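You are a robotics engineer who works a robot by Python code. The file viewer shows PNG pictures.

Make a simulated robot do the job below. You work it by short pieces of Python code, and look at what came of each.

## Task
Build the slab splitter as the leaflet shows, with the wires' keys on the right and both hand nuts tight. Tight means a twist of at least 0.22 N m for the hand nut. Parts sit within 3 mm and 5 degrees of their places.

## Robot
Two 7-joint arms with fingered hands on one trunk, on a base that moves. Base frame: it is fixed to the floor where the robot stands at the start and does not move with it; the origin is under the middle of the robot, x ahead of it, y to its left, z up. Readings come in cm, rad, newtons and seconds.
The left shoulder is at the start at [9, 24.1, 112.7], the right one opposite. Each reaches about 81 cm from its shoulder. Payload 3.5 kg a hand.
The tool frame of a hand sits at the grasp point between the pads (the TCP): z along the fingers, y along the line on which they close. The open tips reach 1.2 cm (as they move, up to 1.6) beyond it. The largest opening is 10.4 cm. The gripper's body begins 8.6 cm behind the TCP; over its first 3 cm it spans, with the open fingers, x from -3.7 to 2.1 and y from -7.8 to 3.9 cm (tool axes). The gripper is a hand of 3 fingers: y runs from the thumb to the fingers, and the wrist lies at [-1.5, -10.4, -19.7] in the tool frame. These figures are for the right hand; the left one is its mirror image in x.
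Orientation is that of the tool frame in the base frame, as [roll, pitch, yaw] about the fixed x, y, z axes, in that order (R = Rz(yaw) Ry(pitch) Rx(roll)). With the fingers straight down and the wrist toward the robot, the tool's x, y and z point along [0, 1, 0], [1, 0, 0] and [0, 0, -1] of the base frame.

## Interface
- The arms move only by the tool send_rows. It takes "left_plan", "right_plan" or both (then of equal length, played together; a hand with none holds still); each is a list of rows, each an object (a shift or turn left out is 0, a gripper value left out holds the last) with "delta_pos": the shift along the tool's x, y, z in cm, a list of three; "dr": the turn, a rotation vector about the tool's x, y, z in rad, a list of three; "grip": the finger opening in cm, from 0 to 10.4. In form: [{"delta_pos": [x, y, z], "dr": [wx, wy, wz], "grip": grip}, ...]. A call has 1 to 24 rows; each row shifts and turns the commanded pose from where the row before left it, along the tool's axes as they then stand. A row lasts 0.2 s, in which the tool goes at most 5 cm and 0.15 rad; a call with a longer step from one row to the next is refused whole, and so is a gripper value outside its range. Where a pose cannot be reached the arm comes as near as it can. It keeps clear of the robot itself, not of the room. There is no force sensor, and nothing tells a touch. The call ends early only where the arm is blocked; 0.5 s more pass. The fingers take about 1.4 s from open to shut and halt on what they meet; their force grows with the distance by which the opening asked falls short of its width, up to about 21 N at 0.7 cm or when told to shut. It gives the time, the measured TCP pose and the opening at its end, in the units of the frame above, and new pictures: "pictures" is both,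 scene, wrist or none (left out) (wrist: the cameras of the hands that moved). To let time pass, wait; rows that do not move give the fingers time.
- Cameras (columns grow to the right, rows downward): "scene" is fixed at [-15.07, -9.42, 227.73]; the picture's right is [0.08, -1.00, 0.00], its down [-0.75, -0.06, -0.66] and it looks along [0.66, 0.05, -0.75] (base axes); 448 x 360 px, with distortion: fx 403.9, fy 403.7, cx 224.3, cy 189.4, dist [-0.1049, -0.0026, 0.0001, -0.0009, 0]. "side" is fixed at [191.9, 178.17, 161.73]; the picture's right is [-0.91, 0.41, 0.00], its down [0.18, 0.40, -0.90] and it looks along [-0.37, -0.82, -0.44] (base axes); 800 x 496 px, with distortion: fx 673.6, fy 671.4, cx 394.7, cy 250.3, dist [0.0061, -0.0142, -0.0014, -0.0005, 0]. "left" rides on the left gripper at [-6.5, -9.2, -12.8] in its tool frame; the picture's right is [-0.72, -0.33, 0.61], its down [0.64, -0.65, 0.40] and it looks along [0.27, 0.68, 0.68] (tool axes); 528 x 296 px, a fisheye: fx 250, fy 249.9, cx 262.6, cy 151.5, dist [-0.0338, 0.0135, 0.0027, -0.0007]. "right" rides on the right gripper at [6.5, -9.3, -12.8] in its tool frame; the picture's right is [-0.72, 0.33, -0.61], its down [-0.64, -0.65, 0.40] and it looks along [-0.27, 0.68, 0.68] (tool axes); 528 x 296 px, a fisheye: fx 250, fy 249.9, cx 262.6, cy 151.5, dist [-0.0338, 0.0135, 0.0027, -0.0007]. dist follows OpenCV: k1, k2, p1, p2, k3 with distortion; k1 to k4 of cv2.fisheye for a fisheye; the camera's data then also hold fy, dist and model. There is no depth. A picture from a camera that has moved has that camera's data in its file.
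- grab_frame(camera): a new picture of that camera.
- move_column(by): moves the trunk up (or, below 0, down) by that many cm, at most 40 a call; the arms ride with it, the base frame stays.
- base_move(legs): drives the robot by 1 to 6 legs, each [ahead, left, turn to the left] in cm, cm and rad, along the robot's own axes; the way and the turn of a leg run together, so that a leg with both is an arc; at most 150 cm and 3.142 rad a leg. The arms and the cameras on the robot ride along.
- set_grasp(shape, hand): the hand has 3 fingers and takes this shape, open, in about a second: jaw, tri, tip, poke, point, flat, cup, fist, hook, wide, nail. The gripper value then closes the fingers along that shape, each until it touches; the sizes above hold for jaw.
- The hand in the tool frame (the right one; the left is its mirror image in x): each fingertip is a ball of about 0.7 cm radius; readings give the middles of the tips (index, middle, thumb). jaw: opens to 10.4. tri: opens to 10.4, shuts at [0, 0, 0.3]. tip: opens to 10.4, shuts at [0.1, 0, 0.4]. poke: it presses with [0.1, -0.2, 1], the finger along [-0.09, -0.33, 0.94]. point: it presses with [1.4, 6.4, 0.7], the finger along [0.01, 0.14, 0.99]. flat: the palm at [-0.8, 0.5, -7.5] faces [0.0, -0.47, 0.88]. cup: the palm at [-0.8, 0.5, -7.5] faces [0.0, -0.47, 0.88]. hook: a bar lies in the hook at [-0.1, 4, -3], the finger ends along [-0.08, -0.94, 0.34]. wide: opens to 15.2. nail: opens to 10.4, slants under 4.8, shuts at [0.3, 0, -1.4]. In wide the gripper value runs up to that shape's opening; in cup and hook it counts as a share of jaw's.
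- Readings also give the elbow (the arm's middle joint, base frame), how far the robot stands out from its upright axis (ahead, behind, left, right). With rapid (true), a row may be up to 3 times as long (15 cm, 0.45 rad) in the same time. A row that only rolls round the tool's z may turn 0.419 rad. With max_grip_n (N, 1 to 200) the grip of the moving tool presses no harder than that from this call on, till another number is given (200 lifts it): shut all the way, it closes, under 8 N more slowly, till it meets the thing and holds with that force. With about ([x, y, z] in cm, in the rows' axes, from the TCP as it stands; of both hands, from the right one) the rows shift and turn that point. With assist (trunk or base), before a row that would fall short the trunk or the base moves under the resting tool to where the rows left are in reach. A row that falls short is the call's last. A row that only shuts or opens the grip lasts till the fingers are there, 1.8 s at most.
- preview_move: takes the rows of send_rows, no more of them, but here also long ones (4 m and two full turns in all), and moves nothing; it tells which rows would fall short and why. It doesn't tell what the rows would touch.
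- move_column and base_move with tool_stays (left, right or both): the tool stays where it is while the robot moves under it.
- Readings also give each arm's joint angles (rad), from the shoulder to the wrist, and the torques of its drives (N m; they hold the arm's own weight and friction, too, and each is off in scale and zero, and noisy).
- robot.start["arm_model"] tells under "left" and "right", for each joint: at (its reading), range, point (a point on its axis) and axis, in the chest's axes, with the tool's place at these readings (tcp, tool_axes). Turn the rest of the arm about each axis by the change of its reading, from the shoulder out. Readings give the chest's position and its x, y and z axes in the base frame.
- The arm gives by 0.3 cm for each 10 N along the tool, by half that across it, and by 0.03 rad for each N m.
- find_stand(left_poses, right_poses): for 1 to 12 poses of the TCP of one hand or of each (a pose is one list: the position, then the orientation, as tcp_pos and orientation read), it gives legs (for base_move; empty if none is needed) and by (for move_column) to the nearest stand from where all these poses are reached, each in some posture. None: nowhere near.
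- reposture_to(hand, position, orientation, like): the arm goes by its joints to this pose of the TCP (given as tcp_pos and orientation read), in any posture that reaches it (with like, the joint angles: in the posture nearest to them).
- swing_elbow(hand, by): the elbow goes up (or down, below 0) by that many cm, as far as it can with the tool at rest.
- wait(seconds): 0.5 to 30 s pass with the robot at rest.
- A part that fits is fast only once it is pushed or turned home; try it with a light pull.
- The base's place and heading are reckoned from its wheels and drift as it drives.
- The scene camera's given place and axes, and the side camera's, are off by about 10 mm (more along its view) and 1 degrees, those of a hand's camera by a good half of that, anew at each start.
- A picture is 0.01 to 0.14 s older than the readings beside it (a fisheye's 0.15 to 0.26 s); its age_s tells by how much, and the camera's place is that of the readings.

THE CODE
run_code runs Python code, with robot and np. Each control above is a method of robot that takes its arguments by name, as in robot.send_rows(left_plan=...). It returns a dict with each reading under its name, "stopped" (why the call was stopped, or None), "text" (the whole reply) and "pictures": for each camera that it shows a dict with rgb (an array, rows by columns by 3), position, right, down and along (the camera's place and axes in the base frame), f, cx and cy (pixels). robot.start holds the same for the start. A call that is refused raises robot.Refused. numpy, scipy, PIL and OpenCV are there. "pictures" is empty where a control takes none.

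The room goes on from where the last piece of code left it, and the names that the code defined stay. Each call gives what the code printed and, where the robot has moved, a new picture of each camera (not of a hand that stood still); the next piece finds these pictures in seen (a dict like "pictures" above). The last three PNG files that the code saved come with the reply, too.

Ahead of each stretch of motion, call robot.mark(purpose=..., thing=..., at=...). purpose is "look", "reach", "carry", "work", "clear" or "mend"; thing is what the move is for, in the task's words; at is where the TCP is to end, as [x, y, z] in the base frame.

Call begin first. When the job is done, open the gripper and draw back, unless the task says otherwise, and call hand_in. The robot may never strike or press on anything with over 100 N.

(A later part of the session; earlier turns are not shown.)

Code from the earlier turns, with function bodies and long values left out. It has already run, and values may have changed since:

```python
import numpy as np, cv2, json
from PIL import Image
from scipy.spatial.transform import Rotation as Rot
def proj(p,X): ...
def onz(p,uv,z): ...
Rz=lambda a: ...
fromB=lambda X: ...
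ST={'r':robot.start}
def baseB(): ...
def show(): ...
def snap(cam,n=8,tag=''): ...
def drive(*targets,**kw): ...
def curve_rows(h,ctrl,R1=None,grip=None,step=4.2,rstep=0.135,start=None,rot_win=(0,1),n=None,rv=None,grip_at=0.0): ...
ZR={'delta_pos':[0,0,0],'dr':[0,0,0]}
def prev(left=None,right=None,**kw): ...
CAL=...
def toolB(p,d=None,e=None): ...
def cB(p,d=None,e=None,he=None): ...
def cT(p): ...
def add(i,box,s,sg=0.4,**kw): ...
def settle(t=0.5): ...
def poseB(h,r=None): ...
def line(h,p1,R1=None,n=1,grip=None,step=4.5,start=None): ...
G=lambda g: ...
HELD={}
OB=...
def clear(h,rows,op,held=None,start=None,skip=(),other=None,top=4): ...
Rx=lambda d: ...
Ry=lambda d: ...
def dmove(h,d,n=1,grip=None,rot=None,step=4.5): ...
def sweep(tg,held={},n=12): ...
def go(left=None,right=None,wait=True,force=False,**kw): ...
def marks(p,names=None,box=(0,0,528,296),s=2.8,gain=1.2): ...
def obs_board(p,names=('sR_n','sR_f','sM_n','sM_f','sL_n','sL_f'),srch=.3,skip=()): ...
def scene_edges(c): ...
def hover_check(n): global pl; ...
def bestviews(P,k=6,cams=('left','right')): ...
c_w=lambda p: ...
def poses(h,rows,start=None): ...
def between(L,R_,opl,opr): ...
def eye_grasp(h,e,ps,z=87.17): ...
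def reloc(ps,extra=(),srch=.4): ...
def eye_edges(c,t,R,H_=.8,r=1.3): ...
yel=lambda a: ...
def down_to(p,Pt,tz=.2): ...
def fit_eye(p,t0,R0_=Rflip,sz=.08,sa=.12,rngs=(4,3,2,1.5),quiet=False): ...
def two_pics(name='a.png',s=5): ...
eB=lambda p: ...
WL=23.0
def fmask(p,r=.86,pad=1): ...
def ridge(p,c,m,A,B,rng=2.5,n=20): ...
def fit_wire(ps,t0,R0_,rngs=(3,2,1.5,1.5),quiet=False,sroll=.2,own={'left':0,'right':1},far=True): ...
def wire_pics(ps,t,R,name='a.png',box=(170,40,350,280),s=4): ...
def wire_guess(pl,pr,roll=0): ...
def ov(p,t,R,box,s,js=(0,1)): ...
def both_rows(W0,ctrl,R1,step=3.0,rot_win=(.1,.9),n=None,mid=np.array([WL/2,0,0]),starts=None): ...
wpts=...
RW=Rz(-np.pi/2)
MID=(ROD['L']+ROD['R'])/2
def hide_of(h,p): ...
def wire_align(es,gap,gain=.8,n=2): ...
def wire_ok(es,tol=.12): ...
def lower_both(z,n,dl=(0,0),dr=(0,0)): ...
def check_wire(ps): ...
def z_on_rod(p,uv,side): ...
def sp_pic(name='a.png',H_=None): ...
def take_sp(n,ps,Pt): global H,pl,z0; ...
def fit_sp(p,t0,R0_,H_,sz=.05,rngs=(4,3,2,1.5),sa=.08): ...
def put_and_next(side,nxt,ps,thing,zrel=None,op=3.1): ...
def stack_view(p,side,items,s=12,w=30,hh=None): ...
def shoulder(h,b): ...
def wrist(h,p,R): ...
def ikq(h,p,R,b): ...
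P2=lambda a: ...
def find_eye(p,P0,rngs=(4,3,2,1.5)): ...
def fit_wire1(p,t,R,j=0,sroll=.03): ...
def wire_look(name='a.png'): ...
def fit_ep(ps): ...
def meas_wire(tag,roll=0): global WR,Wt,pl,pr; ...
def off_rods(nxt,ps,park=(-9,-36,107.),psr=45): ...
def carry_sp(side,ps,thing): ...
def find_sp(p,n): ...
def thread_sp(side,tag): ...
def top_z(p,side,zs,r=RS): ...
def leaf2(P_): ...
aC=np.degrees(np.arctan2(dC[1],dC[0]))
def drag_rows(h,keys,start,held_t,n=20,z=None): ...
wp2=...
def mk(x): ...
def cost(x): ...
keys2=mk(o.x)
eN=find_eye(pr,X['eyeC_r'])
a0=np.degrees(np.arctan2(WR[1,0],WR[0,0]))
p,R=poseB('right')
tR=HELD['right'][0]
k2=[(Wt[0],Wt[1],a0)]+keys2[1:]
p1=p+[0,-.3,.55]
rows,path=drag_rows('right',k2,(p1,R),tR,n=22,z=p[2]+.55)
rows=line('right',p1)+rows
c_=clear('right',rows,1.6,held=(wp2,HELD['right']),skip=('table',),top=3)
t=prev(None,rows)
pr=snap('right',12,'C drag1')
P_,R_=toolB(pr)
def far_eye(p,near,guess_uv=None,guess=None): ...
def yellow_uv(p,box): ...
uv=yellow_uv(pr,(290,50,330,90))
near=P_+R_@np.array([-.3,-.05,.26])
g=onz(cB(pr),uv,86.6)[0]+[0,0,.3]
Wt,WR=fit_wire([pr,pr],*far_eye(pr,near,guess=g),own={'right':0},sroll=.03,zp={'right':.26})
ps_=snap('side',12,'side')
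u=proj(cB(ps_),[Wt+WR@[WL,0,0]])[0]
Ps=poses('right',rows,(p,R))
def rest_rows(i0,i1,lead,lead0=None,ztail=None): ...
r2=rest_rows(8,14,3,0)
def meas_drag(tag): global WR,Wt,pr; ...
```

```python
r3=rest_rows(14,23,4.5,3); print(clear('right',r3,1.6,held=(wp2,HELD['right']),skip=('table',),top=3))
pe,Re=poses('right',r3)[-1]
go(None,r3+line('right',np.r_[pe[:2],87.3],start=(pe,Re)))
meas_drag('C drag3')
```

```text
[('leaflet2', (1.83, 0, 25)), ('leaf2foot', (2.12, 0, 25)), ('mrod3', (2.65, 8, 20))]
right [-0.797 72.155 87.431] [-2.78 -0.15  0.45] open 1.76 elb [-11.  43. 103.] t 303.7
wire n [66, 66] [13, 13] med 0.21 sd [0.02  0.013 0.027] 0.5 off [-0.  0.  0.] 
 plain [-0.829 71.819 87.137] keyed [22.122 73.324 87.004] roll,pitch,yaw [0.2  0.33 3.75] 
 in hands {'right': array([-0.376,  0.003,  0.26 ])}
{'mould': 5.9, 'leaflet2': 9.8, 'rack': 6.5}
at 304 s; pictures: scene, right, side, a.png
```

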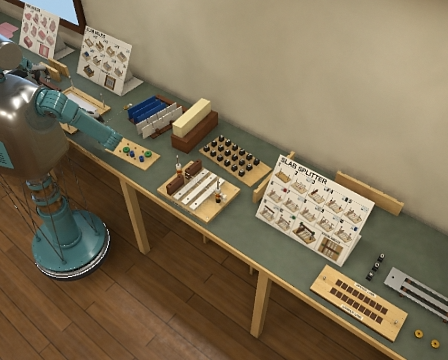

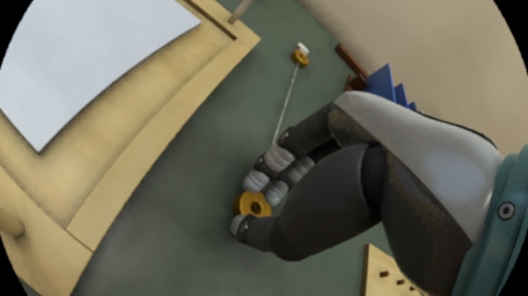

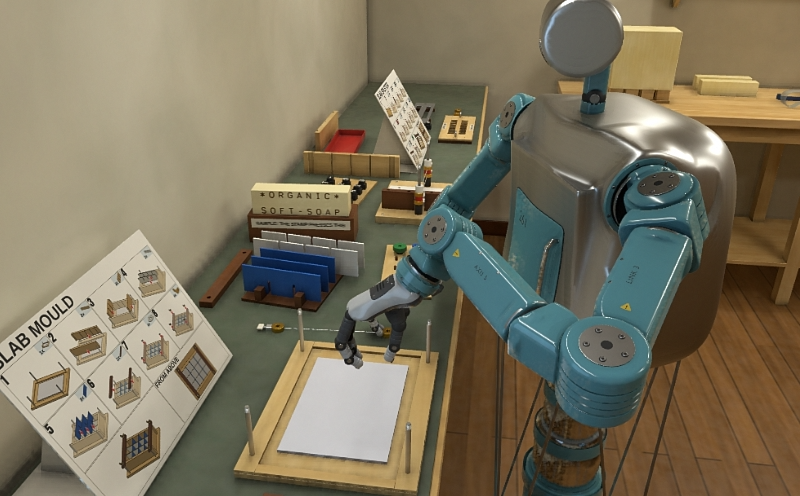

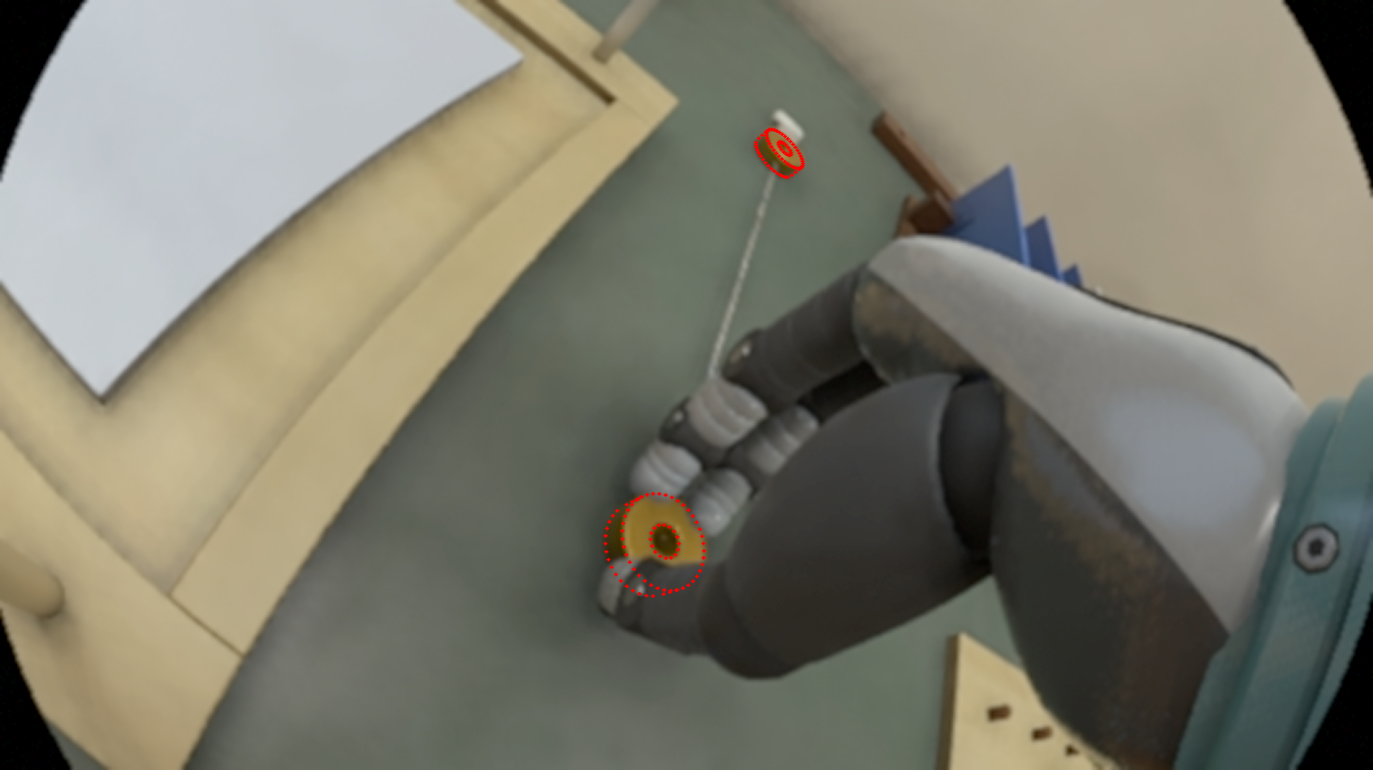

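```python
robot.mark(purpose='clear',thing='wire',at=list(fromB(poseB('right')[0]+[0,0,3])))
go(None,G(3.5)+dmove('right',[0,0,2.5],n=2))
pr=snap('right',12,'C free'); eN=find_eye(pr,np.r_[Wt[:2],86.92]); g=onz(cB(pr),yellow_uv(pr,(270,45,335,105)),86.6)[0]+[0,0,.3]
Wt,WR=fit_wire([pr,pr],*far_eye(pr,eN,guess=g),own={},sroll=.02); a1=np.degrees(np.arctan2(WR[1,0],WR[0,0])); eF=Wt+WR@[WL,0,0]
gl,Rl=eye_grasp('left',eN,a1); gr,Rr=eye_grasp('right',eF,a1+90-3)
q,_=poseB('right'); R_=curve_rows('right',[q+[2,0,7],gr+[-6,-1,11],gr+[0,0,8],gr+[0,0,2.6]],Rr,grip=3.5,rot_win=(0,.9))
p,_=poseB('left'); L=[ZR]*3+curve_rows('left',[p+[0,-14,1],gl+[-1,2,17],gl+[0,0,9],gl+[0,0,2.6]],Rl,grip=3.5,n=12)
c1,c2=clear('left',L,3.5),clear('right',R_,3.5); bt=between(L,R_,3.5,3.5); print(len(L),len(R_),c1,c2,bt)
t=prev(L+line('left',gl,start=(gl+[0,0,2.6],Rl)),R_+[ZR]*(len(L)-len(R_))+line('right',gr,start=(gr+[0,0,2.6],Rr))); print(t[:200])
```

```text
right [-1.021 72.177 89.843] [-2.76 -0.2   0.43] open 3.42 elb [-10.  44. 103.] t 306.3
fit n [54] med px 0.15 bias 0.00 sd [0.02  0.014 0.034] [0.11 0.11 0.06]
 eyelet [-0.945 71.801 86.918] off [-0.117 -0.017 -0.002] in tool [-0.441  0.062  2.932]
wire n [60, 60] [16, 16] med 0.14 sd [0.051 0.035 0.091] 0.6 off [ 0. -0. -0.] 
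 plain [-0.878 71.761 86.796] keyed [22.066 73.364 86.888] roll,pitch,yaw [-0.38 -0.23  4.  ] 
 in hands {}
15 14 [('table', (2.52, 14, 0)), ('mould', (5.6, 14, 1)), ('mrod3', (6.29, 9, 2)), ('mrod4', (9.08, 2, 2))] [('table', (2.52, 13, 0)), ('rack', (4.54, 13, 11)), ('mrod1', (4.63, 8, 5)), ('mrod3', (5.28, 0, 20))] [19.8, 19.7, 20.2, 21.0, 19.3, 17.9, 16.9, 16.3, 16.1, 14.6, 13.9, 13.1, 13.0, 13.0, 12.4, 12.8]
every row is in reach
left fingertips at the last pose, as now bent (base frame): [[141.1, 72.6, 86.8], [141.9, 74.1, 86.8], [137.3, 75.3, 86.9]]
right fingertips at the last pose, as now bent (base f
at 306 s; pictures: scene, right, side
```

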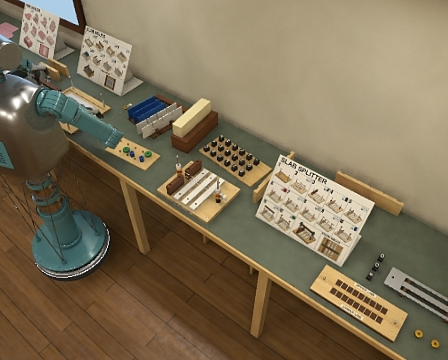

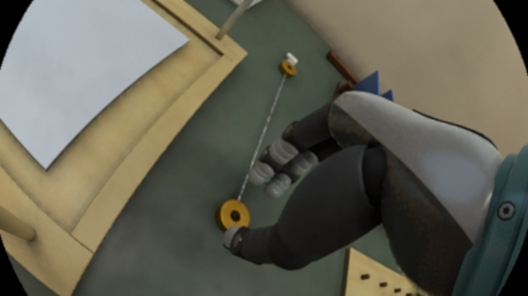

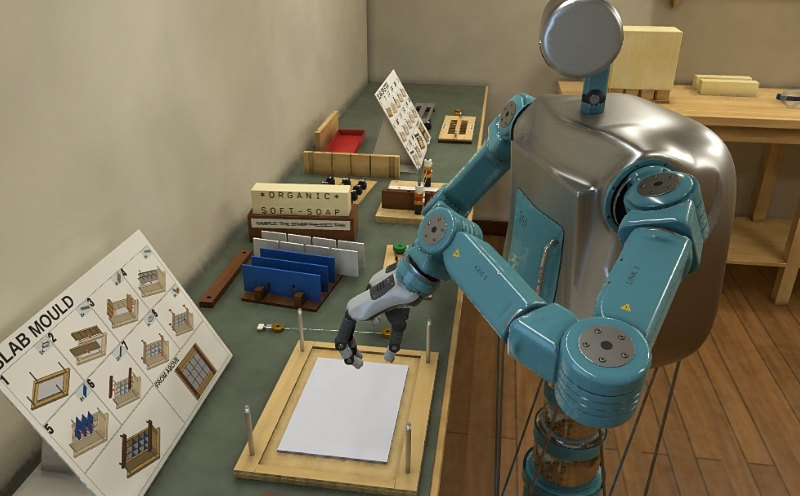

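```python
robot.mark(purpose='reach',thing='wire',at=list(fromB(gl)))
go(L,R_)
pl=snap('left',12,'C hover2'); pr=snap('right',12,'C hover2')
eL=find_eye(pl,np.r_[eN[:2],86.91]); eR=find_eye(pr,np.r_[eF[:2],86.91])
assert np.linalg.norm(eL-eN)<.5 and np.linalg.norm(eR-eF)<.6 and abs(np.linalg.norm(eL-eR)-23)<.35
go(down_to(pl,eL,tz=.12)+G(0),down_to(pr,eR,tz=.12)+G(0),max_grip_n=15)
pl=snap('left',12,'C grip2'); pr=snap('right',12,'C grip2')
for p,e in((pl,eL),(pr,eR)): P_,R_=toolB(p); print(R_.T@(e-P_))
HELD['left']=(np.array([.35,-.15,.27]),None); HELD['right']=(np.array([-.35,-.1,.27]),None); ZP={'left':.27,'right':.27}
Wt,WR=fit_wire([pl,pr],*wire_guess(pl,pr),zp=ZP); wire_look()
```

```text
left [-0.921 71.319 89.676] [ 4.24  0.04 -0.16] open 3.25 elb [-19.  99. 109.] t 310.6
right [21.747 73.33  89.811] [91.01 -0.27 -0.  ] open 3.42 elb [  0.  48. 113.] t 310.6
fit n [46] med px 0.13 bias 0.00 sd [0.022 0.016 0.036] [0.11 0.11 0.06]
 eyelet [-0.896 71.812 86.913] off [0.049 0.011 0.003] in tool [0.464 0.028 2.776]
fit n [51] med px 0.21 bias 0.00 sd [0.013 0.021 0.034] [0.11 0.11 0.06]
 eyelet [22.129 73.264 86.935] off [ 0.063 -0.1    0.025] in tool [-0.438 -0.067  2.851]
left [-0.943 71.476 87.201] [ 3.64 -0.15 -0.27] open 1.54 elb [-21.  99. 107.] t 312.8
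right [21.937 73.315 87.177] [91.   -0.37  0.02] open 1.86 elb [ -0.  49. 113.] t 312.8
[0.359 0.063 0.304]
[-0.259 -0.033  0.195]
wire n [55, 36] [12, 20] med 0.17 sd [0.014 0.015 0.027] 0.7 off [ 0.067 -0.052  0.003] 
 plain [-1.029 71.814 86.928] keyed [21.926 73.237 86.848] roll,pitch,yaw [-0.68  0.2   3.55] 
 in hands {'left': array([ 0.398, -0.101,  0.291]), 'right': array([-0.089, -0.082,  0.282])}
at 313 s; pictures: scene, right, left, side, a.png
```

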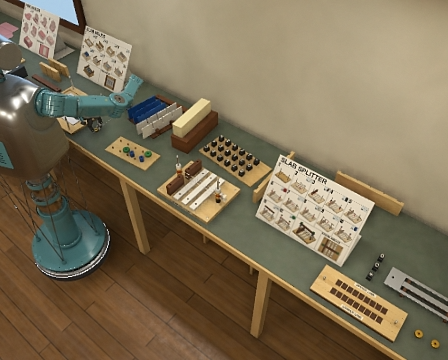

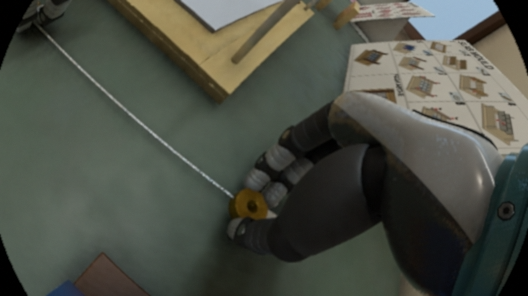

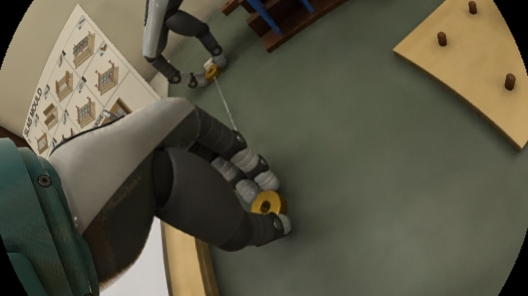

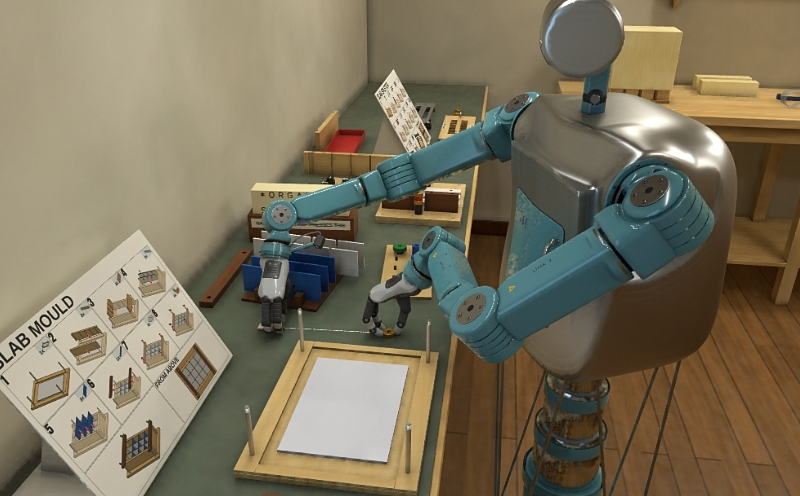

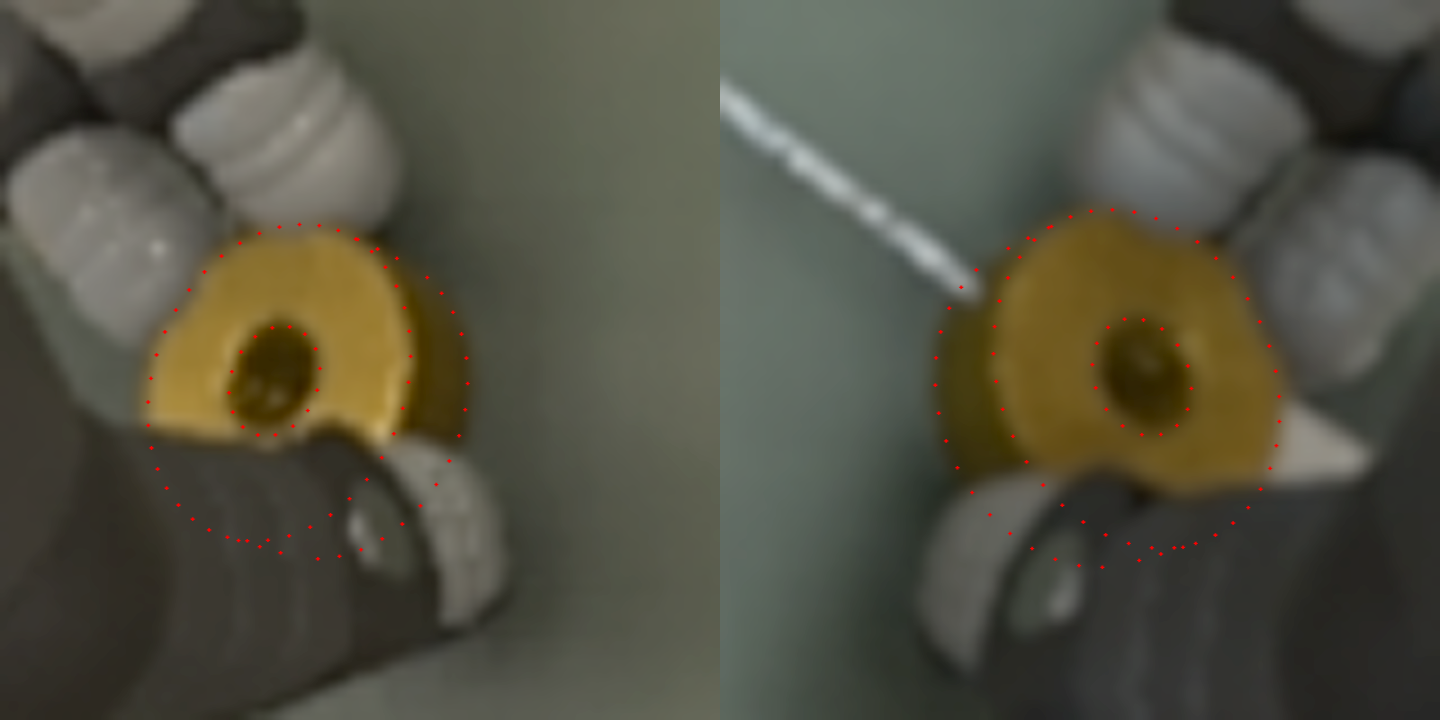

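```python
robot.mark(purpose='carry',thing='wire',at=list(fromB(np.array([0,0,97.8]))))
go(dmove('left',[0,0,2.6],n=3),dmove('right',[-.12,0,2.6],n=3))
pl=snap('left',12,'C lift'); pr=snap('right',12,'C lift'); Wt,WR=fit_wire([pl,pr],*wire_guess(pl,pr),zp=ZP)
assert all(HELD[h][0][2]<.42 and abs(HELD[h][0][1])<.35 for h in HELD) and min(ST['r']['left_opening'],ST['r']['right_opening'])>1.2
b=baseB(); Qb=Rz(np.radians(b[2])); goal=np.array([b[0],b[1],106.3])+Qb@[45,6,0]; R1=Qb@RW; m0=Wt+WR@[WL/2,0,0]
L,R_=both_rows((Wt,WR),[m0+[0,0,15],m0+[-3,4,18],goal],R1@Rx(np.degrees(Rot.from_matrix(WR).as_euler('xyz')[0])),rot_win=(.25,1),n=21)
c1,c2=clear('left',L,1.5,held=(wpts,HELD['left'])),clear('right',R_,1.5); print(len(L),c1,c2); assert min(c1[0][1][0],c2[0][1][0])>1.5
go(L,R_)
pl=snap('left',12,'C up'); pr=snap('right',12,'C up'); Wt,WR=fit_wire([pl,pr],*wire_guess(pl,pr),zp=ZP); wire_look()
sweep((-45,-6,0),held={'left':(wpts,HELD['left'])}); show()
def arc_pts(b,tg,n=12):
    th=np.radians(tg[2]-b[2]); d=Rz(-np.radians(b[2]))@np.array([tg[0]-b[0],tg[1]-b[1],0]); d=Rz(-th/2)@d*((th/2)/np.sin(th/2) if abs(th)>1e-4 else 1); c=np.array([b[0],b[1],0]); pts=[]
    for i in range(n): c=c+Rz(np.radians(b[2])+th*(i+.5)/n)@d/n; pts.append(c[:2].round(1).tolist())
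    return pts
print(arc_pts(baseB(),(-45,-6,0)))
```

```text
left [-1.048 71.679 89.699] [ 3.76  0.04 -0.1 ] open 1.41 elb [-20.  99. 108.] t 314.4
right [21.791 73.295 89.532] [91.03 -0.25  0.04] open 1.66 elb [  0.  48. 113.] t 314.4
wire n [44, 32] [11, 17] med 0.19 sd [0.015 0.017 0.029] 0.7 off [ 0.083 -0.053  0.063] 
 plain [-1.086 72.115 89.488] keyed [21.883 73.289 89.271] roll,pitch,yaw [-0.87  0.54  2.93] 
 in hands {'left': array([ 0.487, -0.081,  0.278]), 'right': array([-0.114, -0.031,  0.254])}
21 [('table', (2.27, 0, 23)), ('mould', (5.65, 0, 1)), ('rack', (6.89, 0, 23)), ('mrod3', (7.96, 9, 2))] [('table', (2.85, 0, 1)), ('rack', (5.49, 0, 11)), ('divid2', (5.84, 0, 13)), ('mould', (5.92, 0, 3))]
left [ -4.354 105.724 106.487] [-67.72   0.83  -0.08] open 1.3 elb [-33. 126. 121.] t 319.6
right [  4.268  84.71  106.765] [18.82 -0.28 -0.55] open 1.64 elb [  2.  55. 118.] t 319.6
wire n [37, 29] [11, 10] med 0.19 sd [0.019 0.012 0.026] 0.9 off [ 0.011 -0.146  0.023] 
 plain [ -3.804 106.068 106.236] keyed [  4.396  84.581 106.497] roll,pitch,yaw [ -2.6   -0.65 -69.11] 
 in hands {'left': array([ 0.656, -0.187,  0.272]), 'right': array([-0.256,  0.012,  0.251])}
left ends [ -0.5  11.3 106.5] [-89.   1.  -0.] [('rodL', (2.06, 11, 22)), ('rodR', (2.33, 11, 23)), ('soap', (8.77, 5, 25))]
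right ends [  0.  -11.4 106.8] [-2. -0. -1.] [('rodR', (3.08, 11, 2)), ('rodL', (3.74, 8, 2)), ('soap', (8.42, 6, 1))]
t 319.6 base [-39.726  73.61   21.011] chest [110.9, 96.42, 127.18] pitch 4.6
left [ -4.354 105.724 106.487] [-67.716   0.829  -0.077] open 1.3 jaw elbow [-32.792 126.282 121.43 ] q [1.33, 0.899, -1.171, 1.791, 1.843, -1.253, -0.745]
right [  4.268  84.71  106.765] [18.816 -0.281 -0.548] open 1.64 jaw elbow [  2.35   54.621 118.17 ] q [1.292, 0.401, -1.215, 2.091, 0.698, -1.887, 1.407]
[[-39.0, 67.0], [-38.6, 60.3], [-38.3, 53.6], [-38.2, 46.9], [-38.4, 40.2], [-38.7, 33.6], [-39.2, 26.9], [-40.0, 20.3], [-40.9, 13.6], [-42.1, 7.0], [-43.4, 0.5], [-45.0, -6.0]]
at 320 s; pictures: scene, right, left, side, a.png
```

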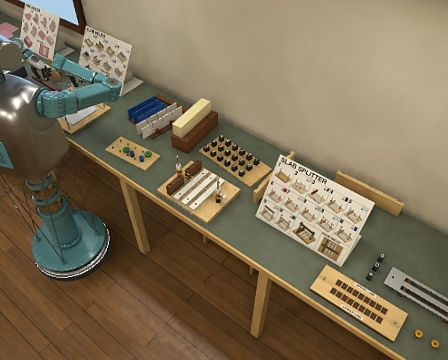

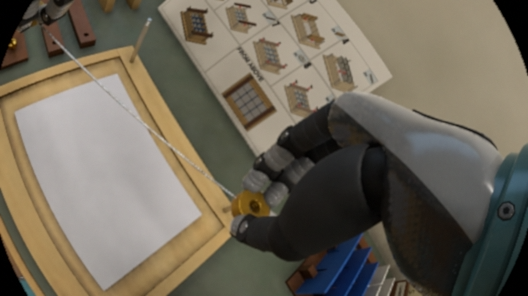

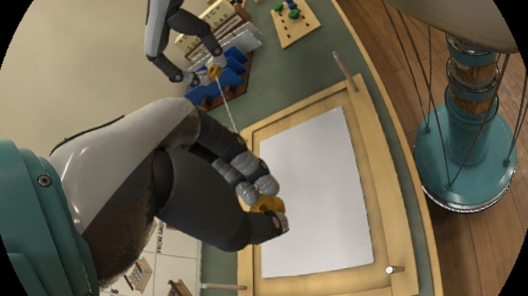

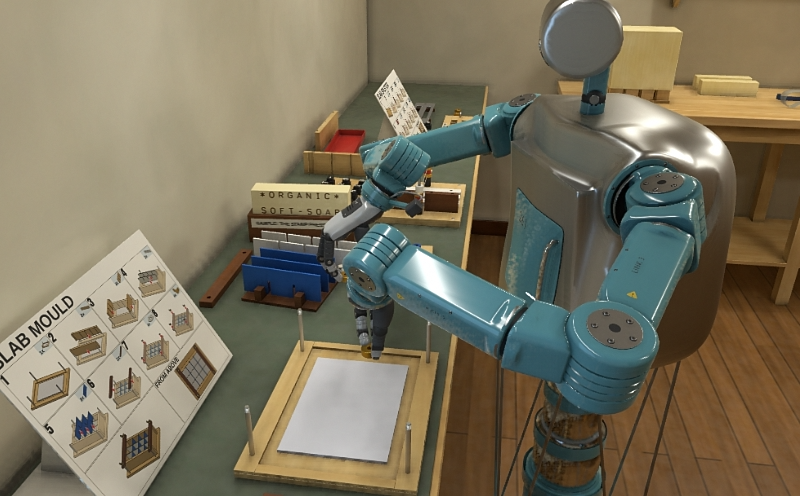

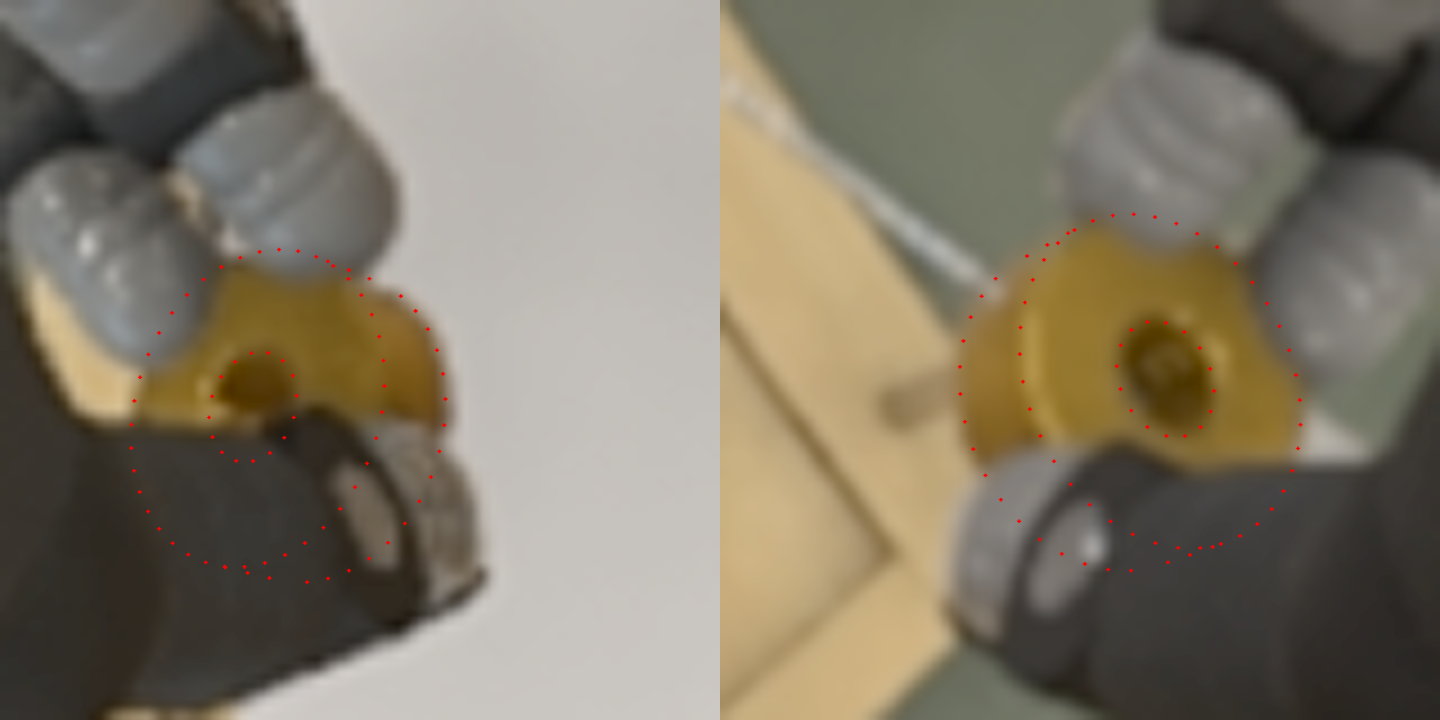

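```python
d=WR[:,0]*[1,1,0]
go(dmove('left',[0,0,.45],n=1),dmove('right',d*.15+[0,0,.15],n=1),wait=False)
r=drive((-43.5,44,10),(-45,-6,0)); print(r.get('stopped')); settle()
pl=snap('left',12,'ep9'); pr=snap('right',12,'ep9')
nm=['sR_n','sR_f','sM_n','sM_f','sL_n','sL_f','screwFL','screwFR']
Image.fromarray(marks(pl,nm)).save('b.png'); Image.fromarray(marks(pr,nm)).save('c.png'); show()
Wt,WR=fit_wire([pl,pr],*wire_guess(pl,pr),zp=ZP); wire_look()
```

```text
left [ -4.387 105.695 107.021] [-68.23   0.61  -0.13] open 1.32 elb [-32. 126. 122.] t 320.2
right [  4.386  84.601 106.899] [18.93 -0.38 -0.5 ] open 1.64 elb [  3.  54. 119.] t 320.2
None
t 325.1 base [-44.376  -4.509   0.671] chest [64.65, 31.27, 127.18] pitch 4.6
left [ -0.591  12.636 106.874] [-88.583   0.527  -0.128] open 1.4 jaw elbow [-19.895  41.629 121.55 ] q [1.34, 0.895, -1.168, 1.791, 1.848, -1.269, -0.742]
right [  0.265 -10.173 106.955] [-1.481 -0.31  -0.436] open 1.63 jaw elbow [-11.512 -37.883 118.55 ] q [1.321, 0.415, -1.237, 2.094, 0.724, -1.869, 1.426]
wire n [35, 29] [5, 9] med 0.25 sd [0.024 0.021 0.038] 0.9 off [ 0.093 -0.14   0.09 ] 
 plain [  0.163  12.665 106.69 ] keyed [  0.283 -10.335 106.611] roll,pitch,yaw [ -4.94   0.2  -89.7 ] 
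 in hands {'left': array([ 0.698, -0.118,  0.294]), 'right': array([-0.25 , -0.03 ,  0.261])}
at 325 s; pictures: scene, right, left, side, b.png, c.png, a.png
```

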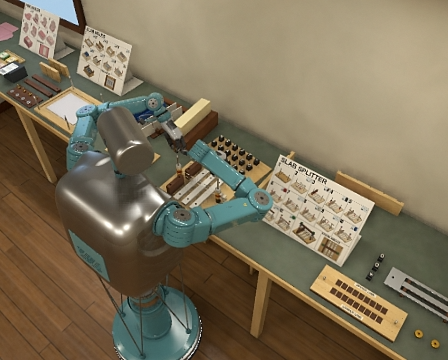

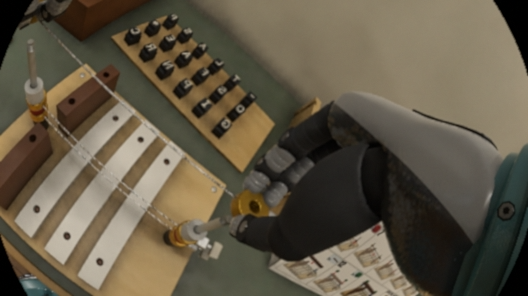

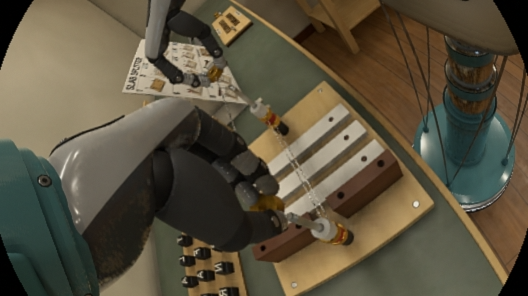

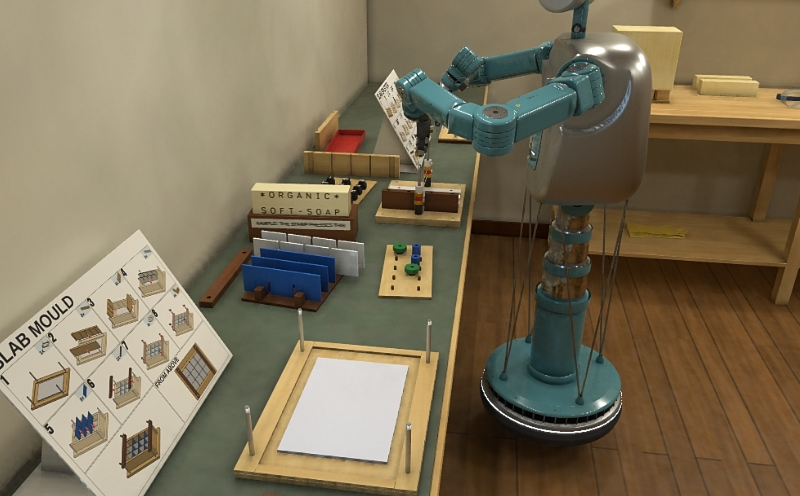

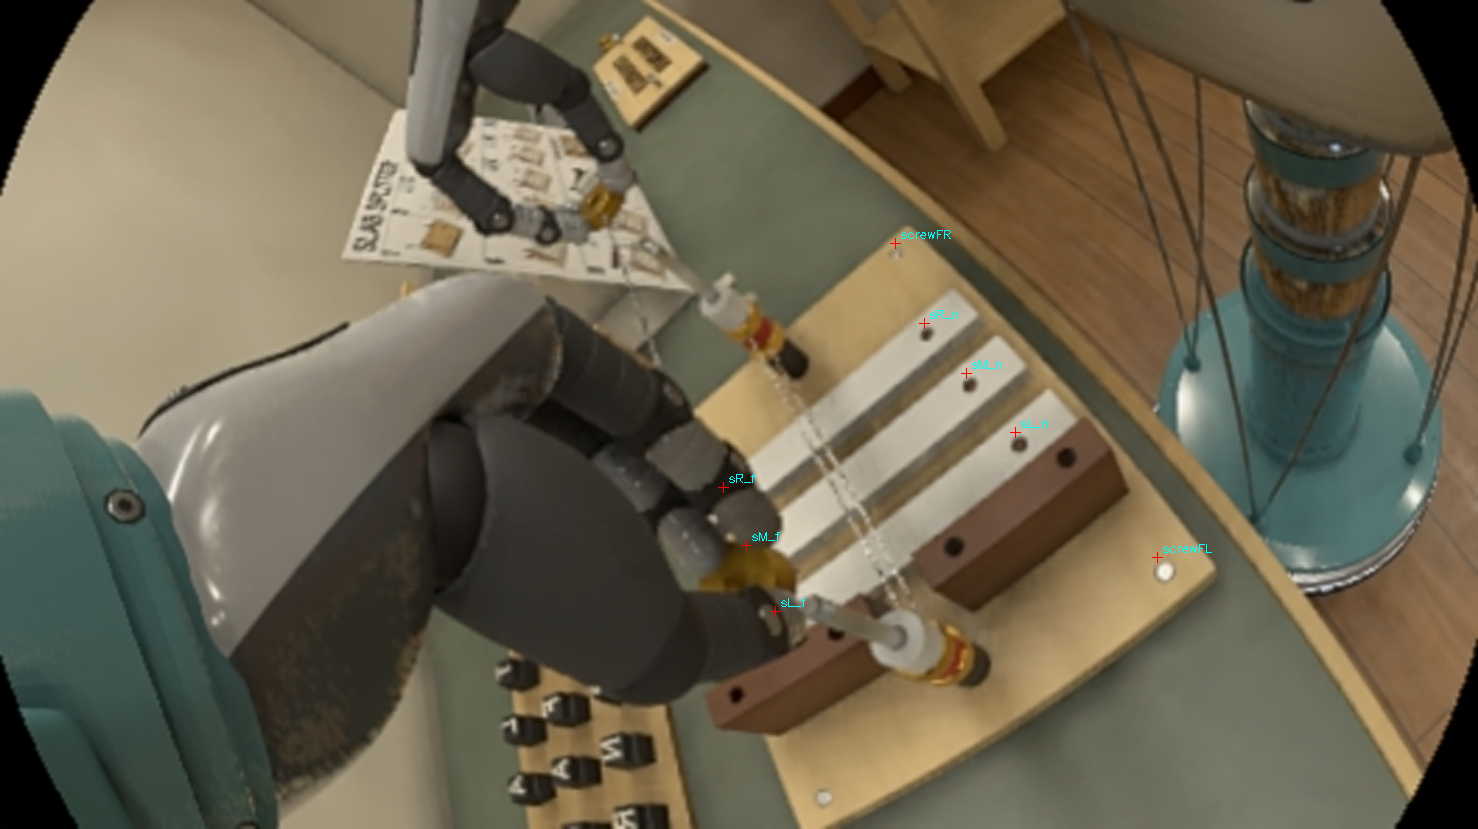

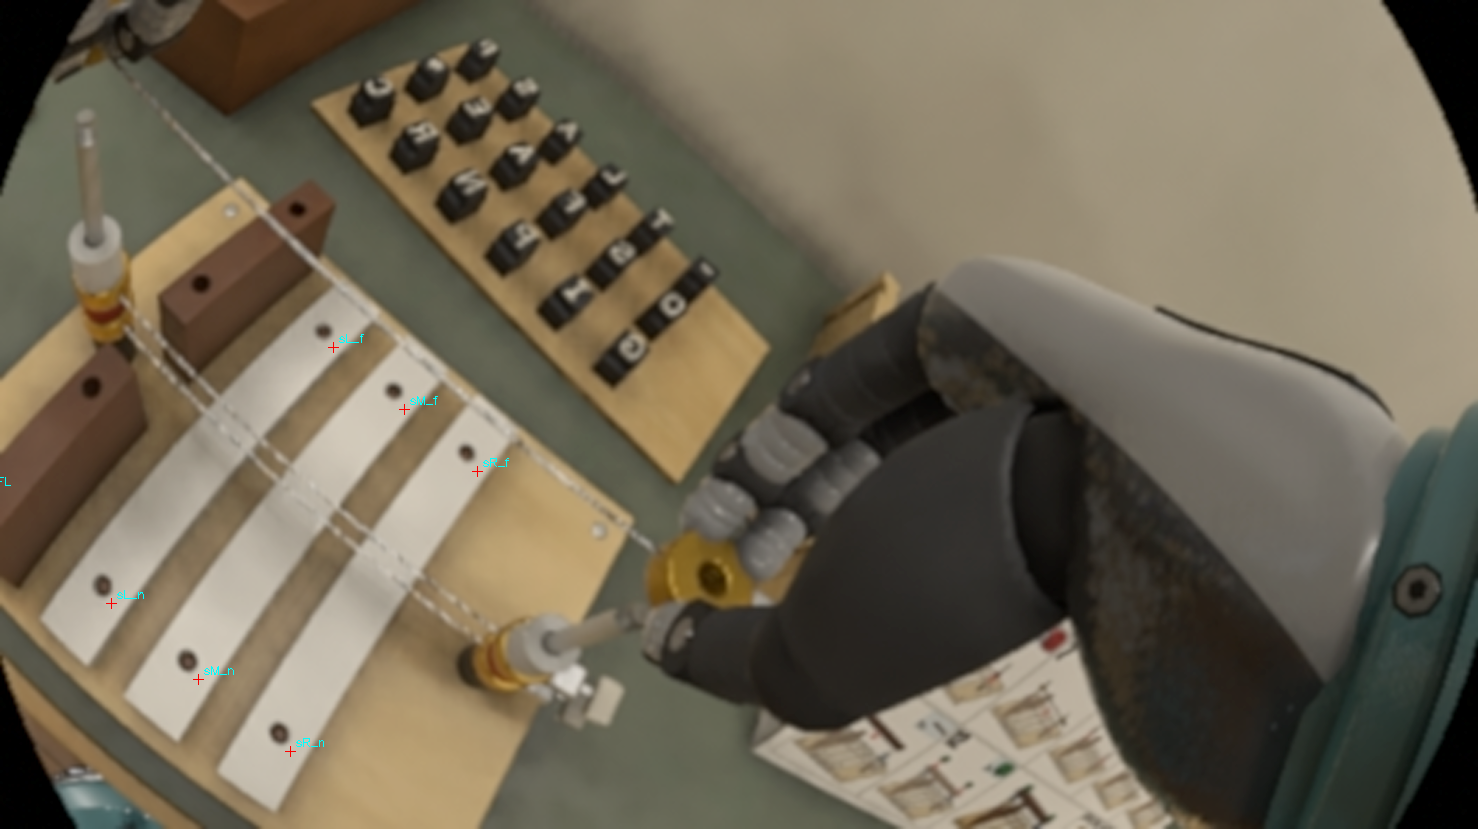

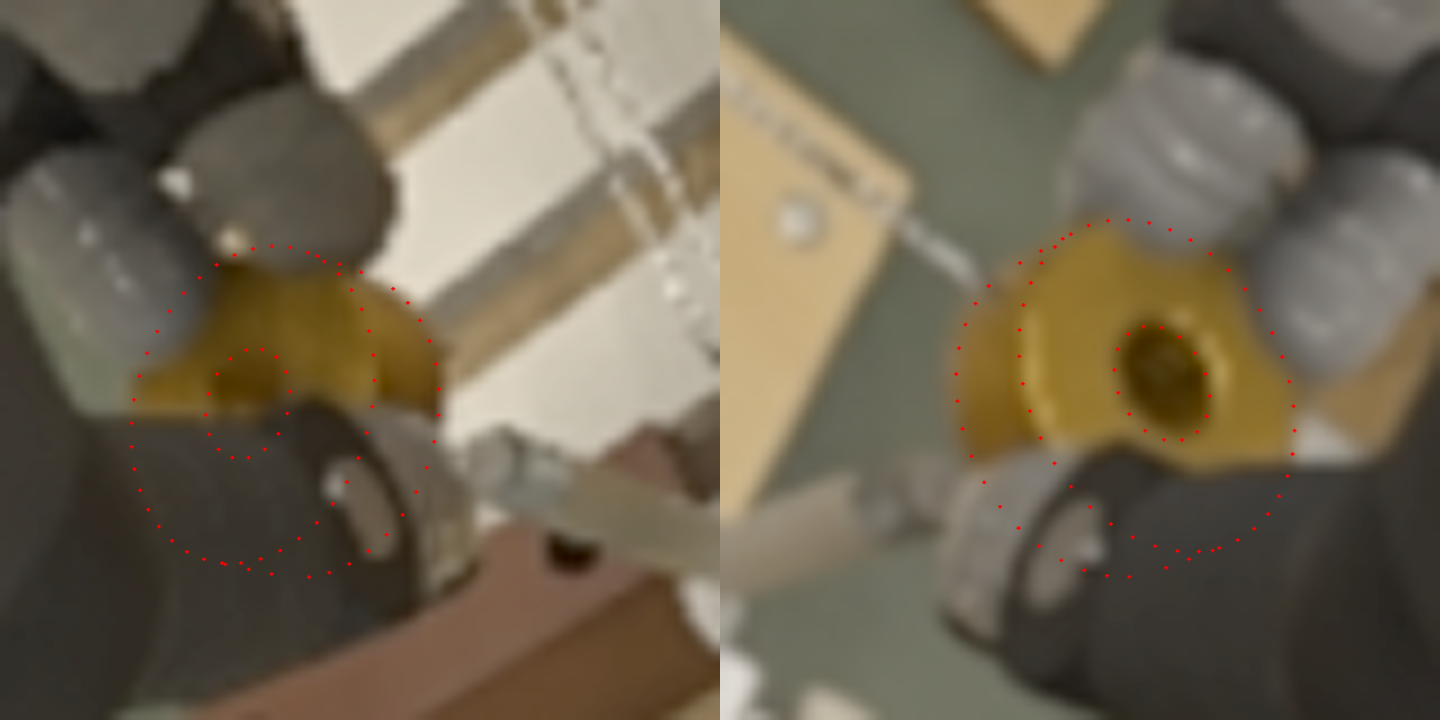

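```python
add(pl['id'],(0,0),2.8,.5,sR_n=(926,334),sM_n=(969,385),sL_n=(1018,444),screwFL=(1164,571))
add(pr['id'],(0,0),2.8,.5,sL_f=(323,331),sM_f=(393,391),sR_f=(466,453),sL_n=(102,585),sM_n=(187,661),sR_n=(279,733))
fit_ep([pl,pr])
for p in(pl,pr): print(obs_board(p,('sR_n','sM_n','sL_n')+(('sR_f','sM_f','sL_f') if p is pr else ())))
fit_ep([pl,pr]); X=CAL['X']
es=meas_wire('C arrive',roll=-3)
roll=np.degrees(Rot.from_matrix(WR).as_euler('xyz')[0])
L,R_=both_rows((Wt,WR),[MID+[0,0,3],MID+[0,0,.8+.55]],RW@Rx(roll*.35),n=4,rot_win=(0,.8))
go(L,R_); es=meas_wire('C over',roll=-1); wire_look()
```

```text
('ep', 9) [103.0625, 13.7335, -0.545] sd [0.0394, 0.0395, 0.0026]
pic 181 left ep9 4 med 0.12 [ 0.005  0.006 -0.003  0.    -0.     0.   ] []
pic 182 right ep9 6 med 0.18 [-0.005 -0.006 -0.006 -0.     0.     0.   ] []
['sR_n', 'sM_n', 'sL_n']
['sR_n', 'sM_n', 'sL_n', 'sR_f', 'sM_f', 'sL_f']
('ep', 9) [103.0557, 13.7385, -0.5449] sd [0.0327, 0.0336, 0.0015]
pic 181 left ep9 4 med 0.15 [ 0.014  0.004  0.001 -0.    -0.     0.   ] []
pic 182 right ep9 6 med 0.20 [-0.014 -0.004 -0.03  -0.     0.001  0.   ] []
 refine 183 n 145 med 0.14 [ 0.017  0.017  0.016 -0.     0.     0.   ] sd [0.026 0.029 0.04 ]
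 refine 184 n 231 med 0.19 [-0.016 -0.002 -0.005 -0.     0.001  0.   ] sd [0.019 0.019 0.027]
wire n [36, 28] [5, 9] med 0.26 sd [0.024 0.021 0.038] 0.9 off [ 0.054 -0.155  0.068] 
 plain [  0.022  11.809 106.69 ] keyed [ -0.151 -11.19  106.617] roll,pitch,yaw [ -4.51   0.18 -90.43] 
 in hands {'left': array([ 0.692, -0.112,  0.299]), 'right': array([-0.252, -0.038,  0.261])}
bottom - tip  L [-0.056  0.46   3.108]  R [-0.175  0.305  3.103]
left [ -0.745  11.36  104.313] [-88.88   0.8    2.67] open 1.32 elb [-20.  41. 120.] t 326.8
right [ -0.014 -11.418 104.431] [-1.87  2.49 -0.42] open 1.63 elb [-13. -40. 117.] t 326.8
 refine 185 n 134 med 0.16 [-0.088 -0.115  0.012 -0.001  0.     0.   ] sd [0.025 0.026 0.039]
 refine 186 n 222 med 0.20 [-0.049 -0.184  0.023 -0.001  0.001 -0.001] sd [0.018 0.016 0.025]
wire n [37, 31] [5, 9] med 0.28 sd [0.02  0.02  0.029] 0.8 off [ 0.019 -0.167  0.073] 
 plain [ -0.018  11.245 104.078] keyed [ -0.083 -11.755 104.117] roll,pitch,yaw [ -3.03  -0.1  -90.16] 
 in hands {'left': array([ 0.733, -0.108,  0.289]), 'right': array([-0.249, -0.063,  0.229])}
bottom - tip  L [-0.057 -0.103  0.492]  R [-0.104 -0.269  0.604]
at 327 s; pictures: scene, right, left, side, a.png
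```

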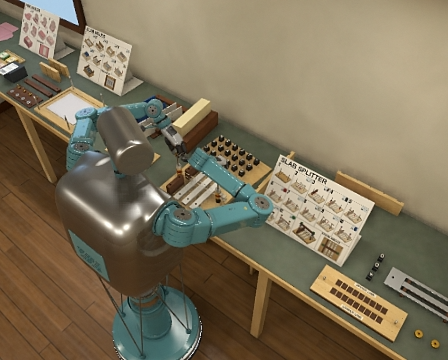

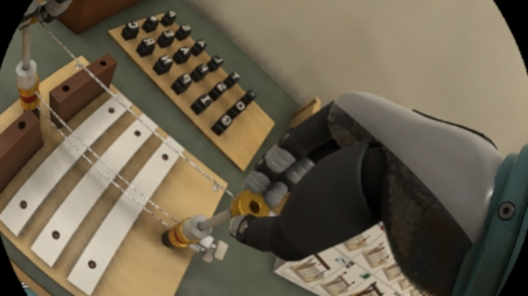

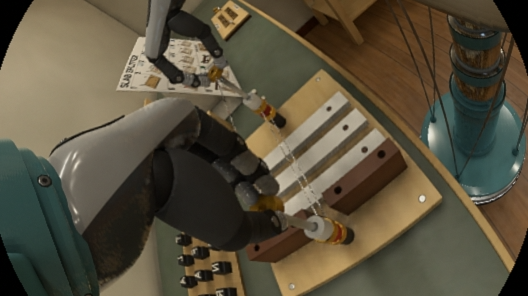

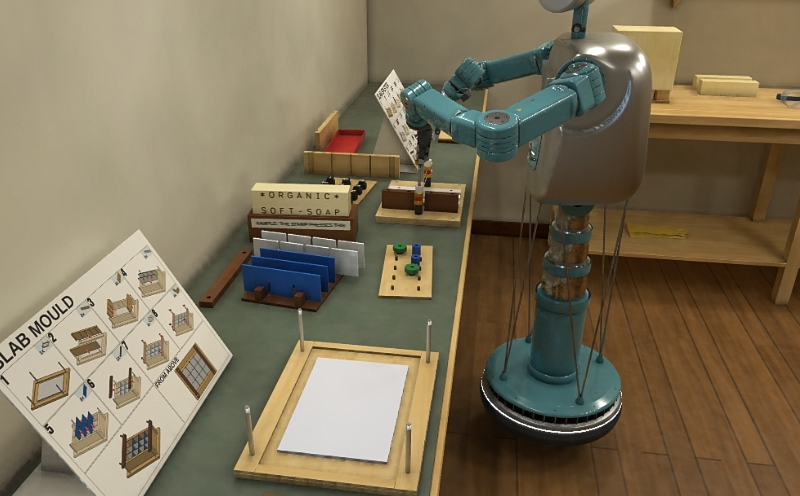

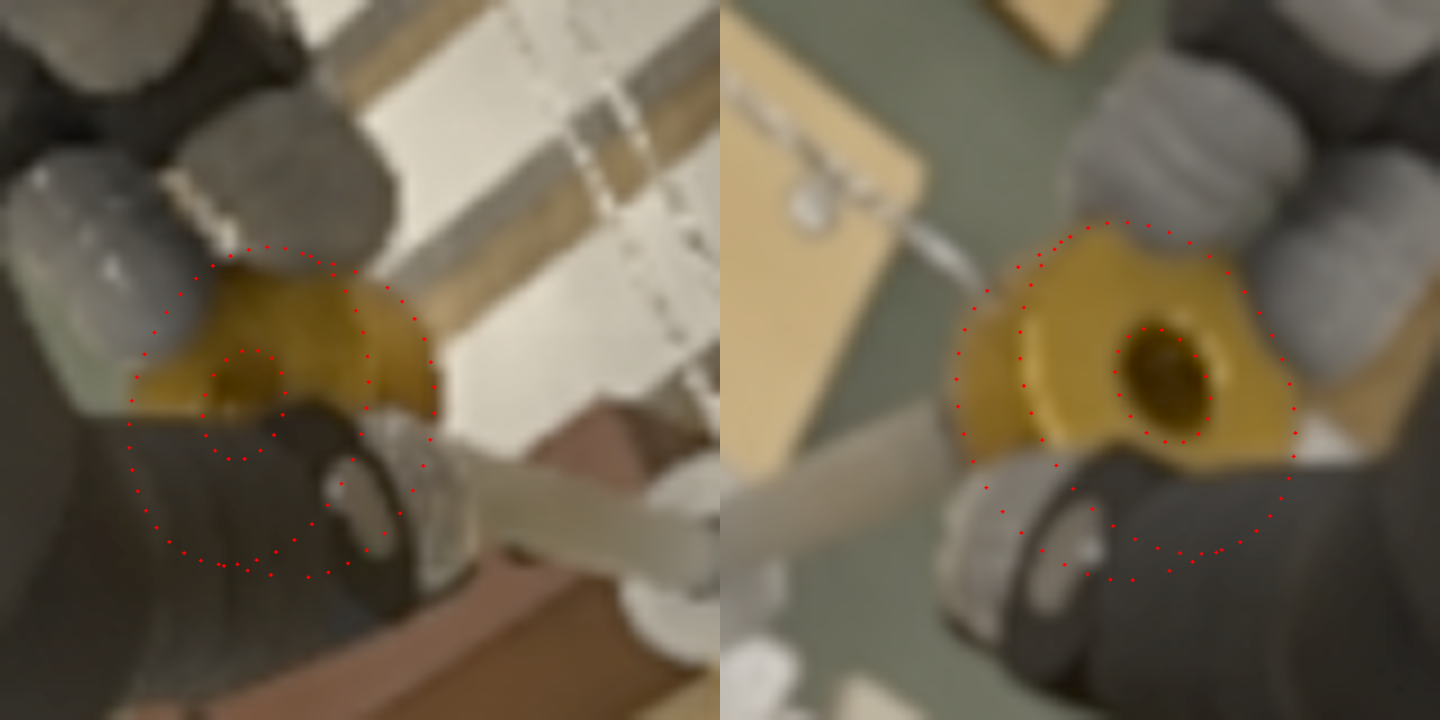

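```python
BI=[np.array([.03,0,0]),np.array([.03,-.09,0])]
go(*wire_align([e-b_ for e,b_ in zip(es,BI)],.2,gain=.75)); es=meas_wire('C near',roll=-3); eb=[e-b_ for e,b_ in zip(es,BI)]; print(eb)
if wire_ok(eb,.1):
    za=[poseB(h)[0][2] for h in('left','right')]
    go(dmove('left',[0,0,-eb[0][2]-.7],n=3),dmove('right',[0,0,-eb[1][2]-.7],n=3)); print('went',[z-poseB(h)[0][2] for z,h in zip(za,('left','right'))]); es=meas_wire('C in',roll=-3)
wire_look()
```

```text
left [ -0.618  11.479 104.198] [-88.88   0.85   2.69] open 1.32 elb [-21.  42. 121.] t 328.2
right [  0.142 -11.188 104.116] [-1.8   2.6  -0.36] open 1.63 elb [-13. -40. 117.] t 328.2
 refine 187 n 132 med 0.14 [-0.074 -0.135  0.01  -0.001 -0.001 -0.   ] sd [0.025 0.027 0.039]
 refine 188 n 215 med 0.18 [-0.027 -0.275  0.03  -0.002  0.002 -0.002] sd [0.019 0.017 0.025]
wire n [38, 29] [5, 9] med 0.25 sd [0.021 0.016 0.028] 0.9 off [ 0.054 -0.192  0.009] 
 plain [  0.14   11.351 103.929] keyed [  0.08  -11.649 103.85 ] roll,pitch,yaw [ -2.04   0.2  -90.15] 
 in hands {'left': array([ 0.76 , -0.078,  0.336]), 'right': array([-0.287, -0.022,  0.244])}
bottom - tip  L [0.097 0.02  0.375]  R [ 0.091 -0.172  0.305]
[array([0.067, 0.02 , 0.375]), array([ 0.061, -0.082,  0.305])]
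left [ -0.515  11.376 103.927] [-88.68   1.32   3.35] open 1.41 elb [-20.  42. 120.] t 329.7
right [  0.145 -11.272 103.795] [-1.67  3.24 -0.42] open 1.68 elb [-13. -40. 117.] t 329.7
went [np.float64(0.27097945233867904), np.float64(0.3204873349214523)]
 refine 189 n 136 med 0.15 [-0.113 -0.096  0.006 -0.001 -0.    -0.001] sd [0.025 0.026 0.038]
 refine 190 n 211 med 0.21 [-0.051 -0.169 -0.008 -0.001  0.002 -0.002] sd [0.019 0.017 0.025]
wire n [37, 27] [7, 8] med 0.35 sd [0.022 0.016 0.025] 1.0 off [ 0.183 -0.154 -0.116] 
 plain [  0.278  11.2   103.651] keyed [  0.171 -11.8   103.677] roll,pitch,yaw [ -0.93  -0.07 -90.27] 
 in hands {'left': array([0.772, 0.033, 0.321]), 'right': array([-0.472,  0.151,  0.15 ])}
bottom - tip  L [ 0.185 -0.154  0.158]  R [ 0.262 -0.307  0.07 ]
at 330 s; pictures: scene, right, left, side, a.png
```

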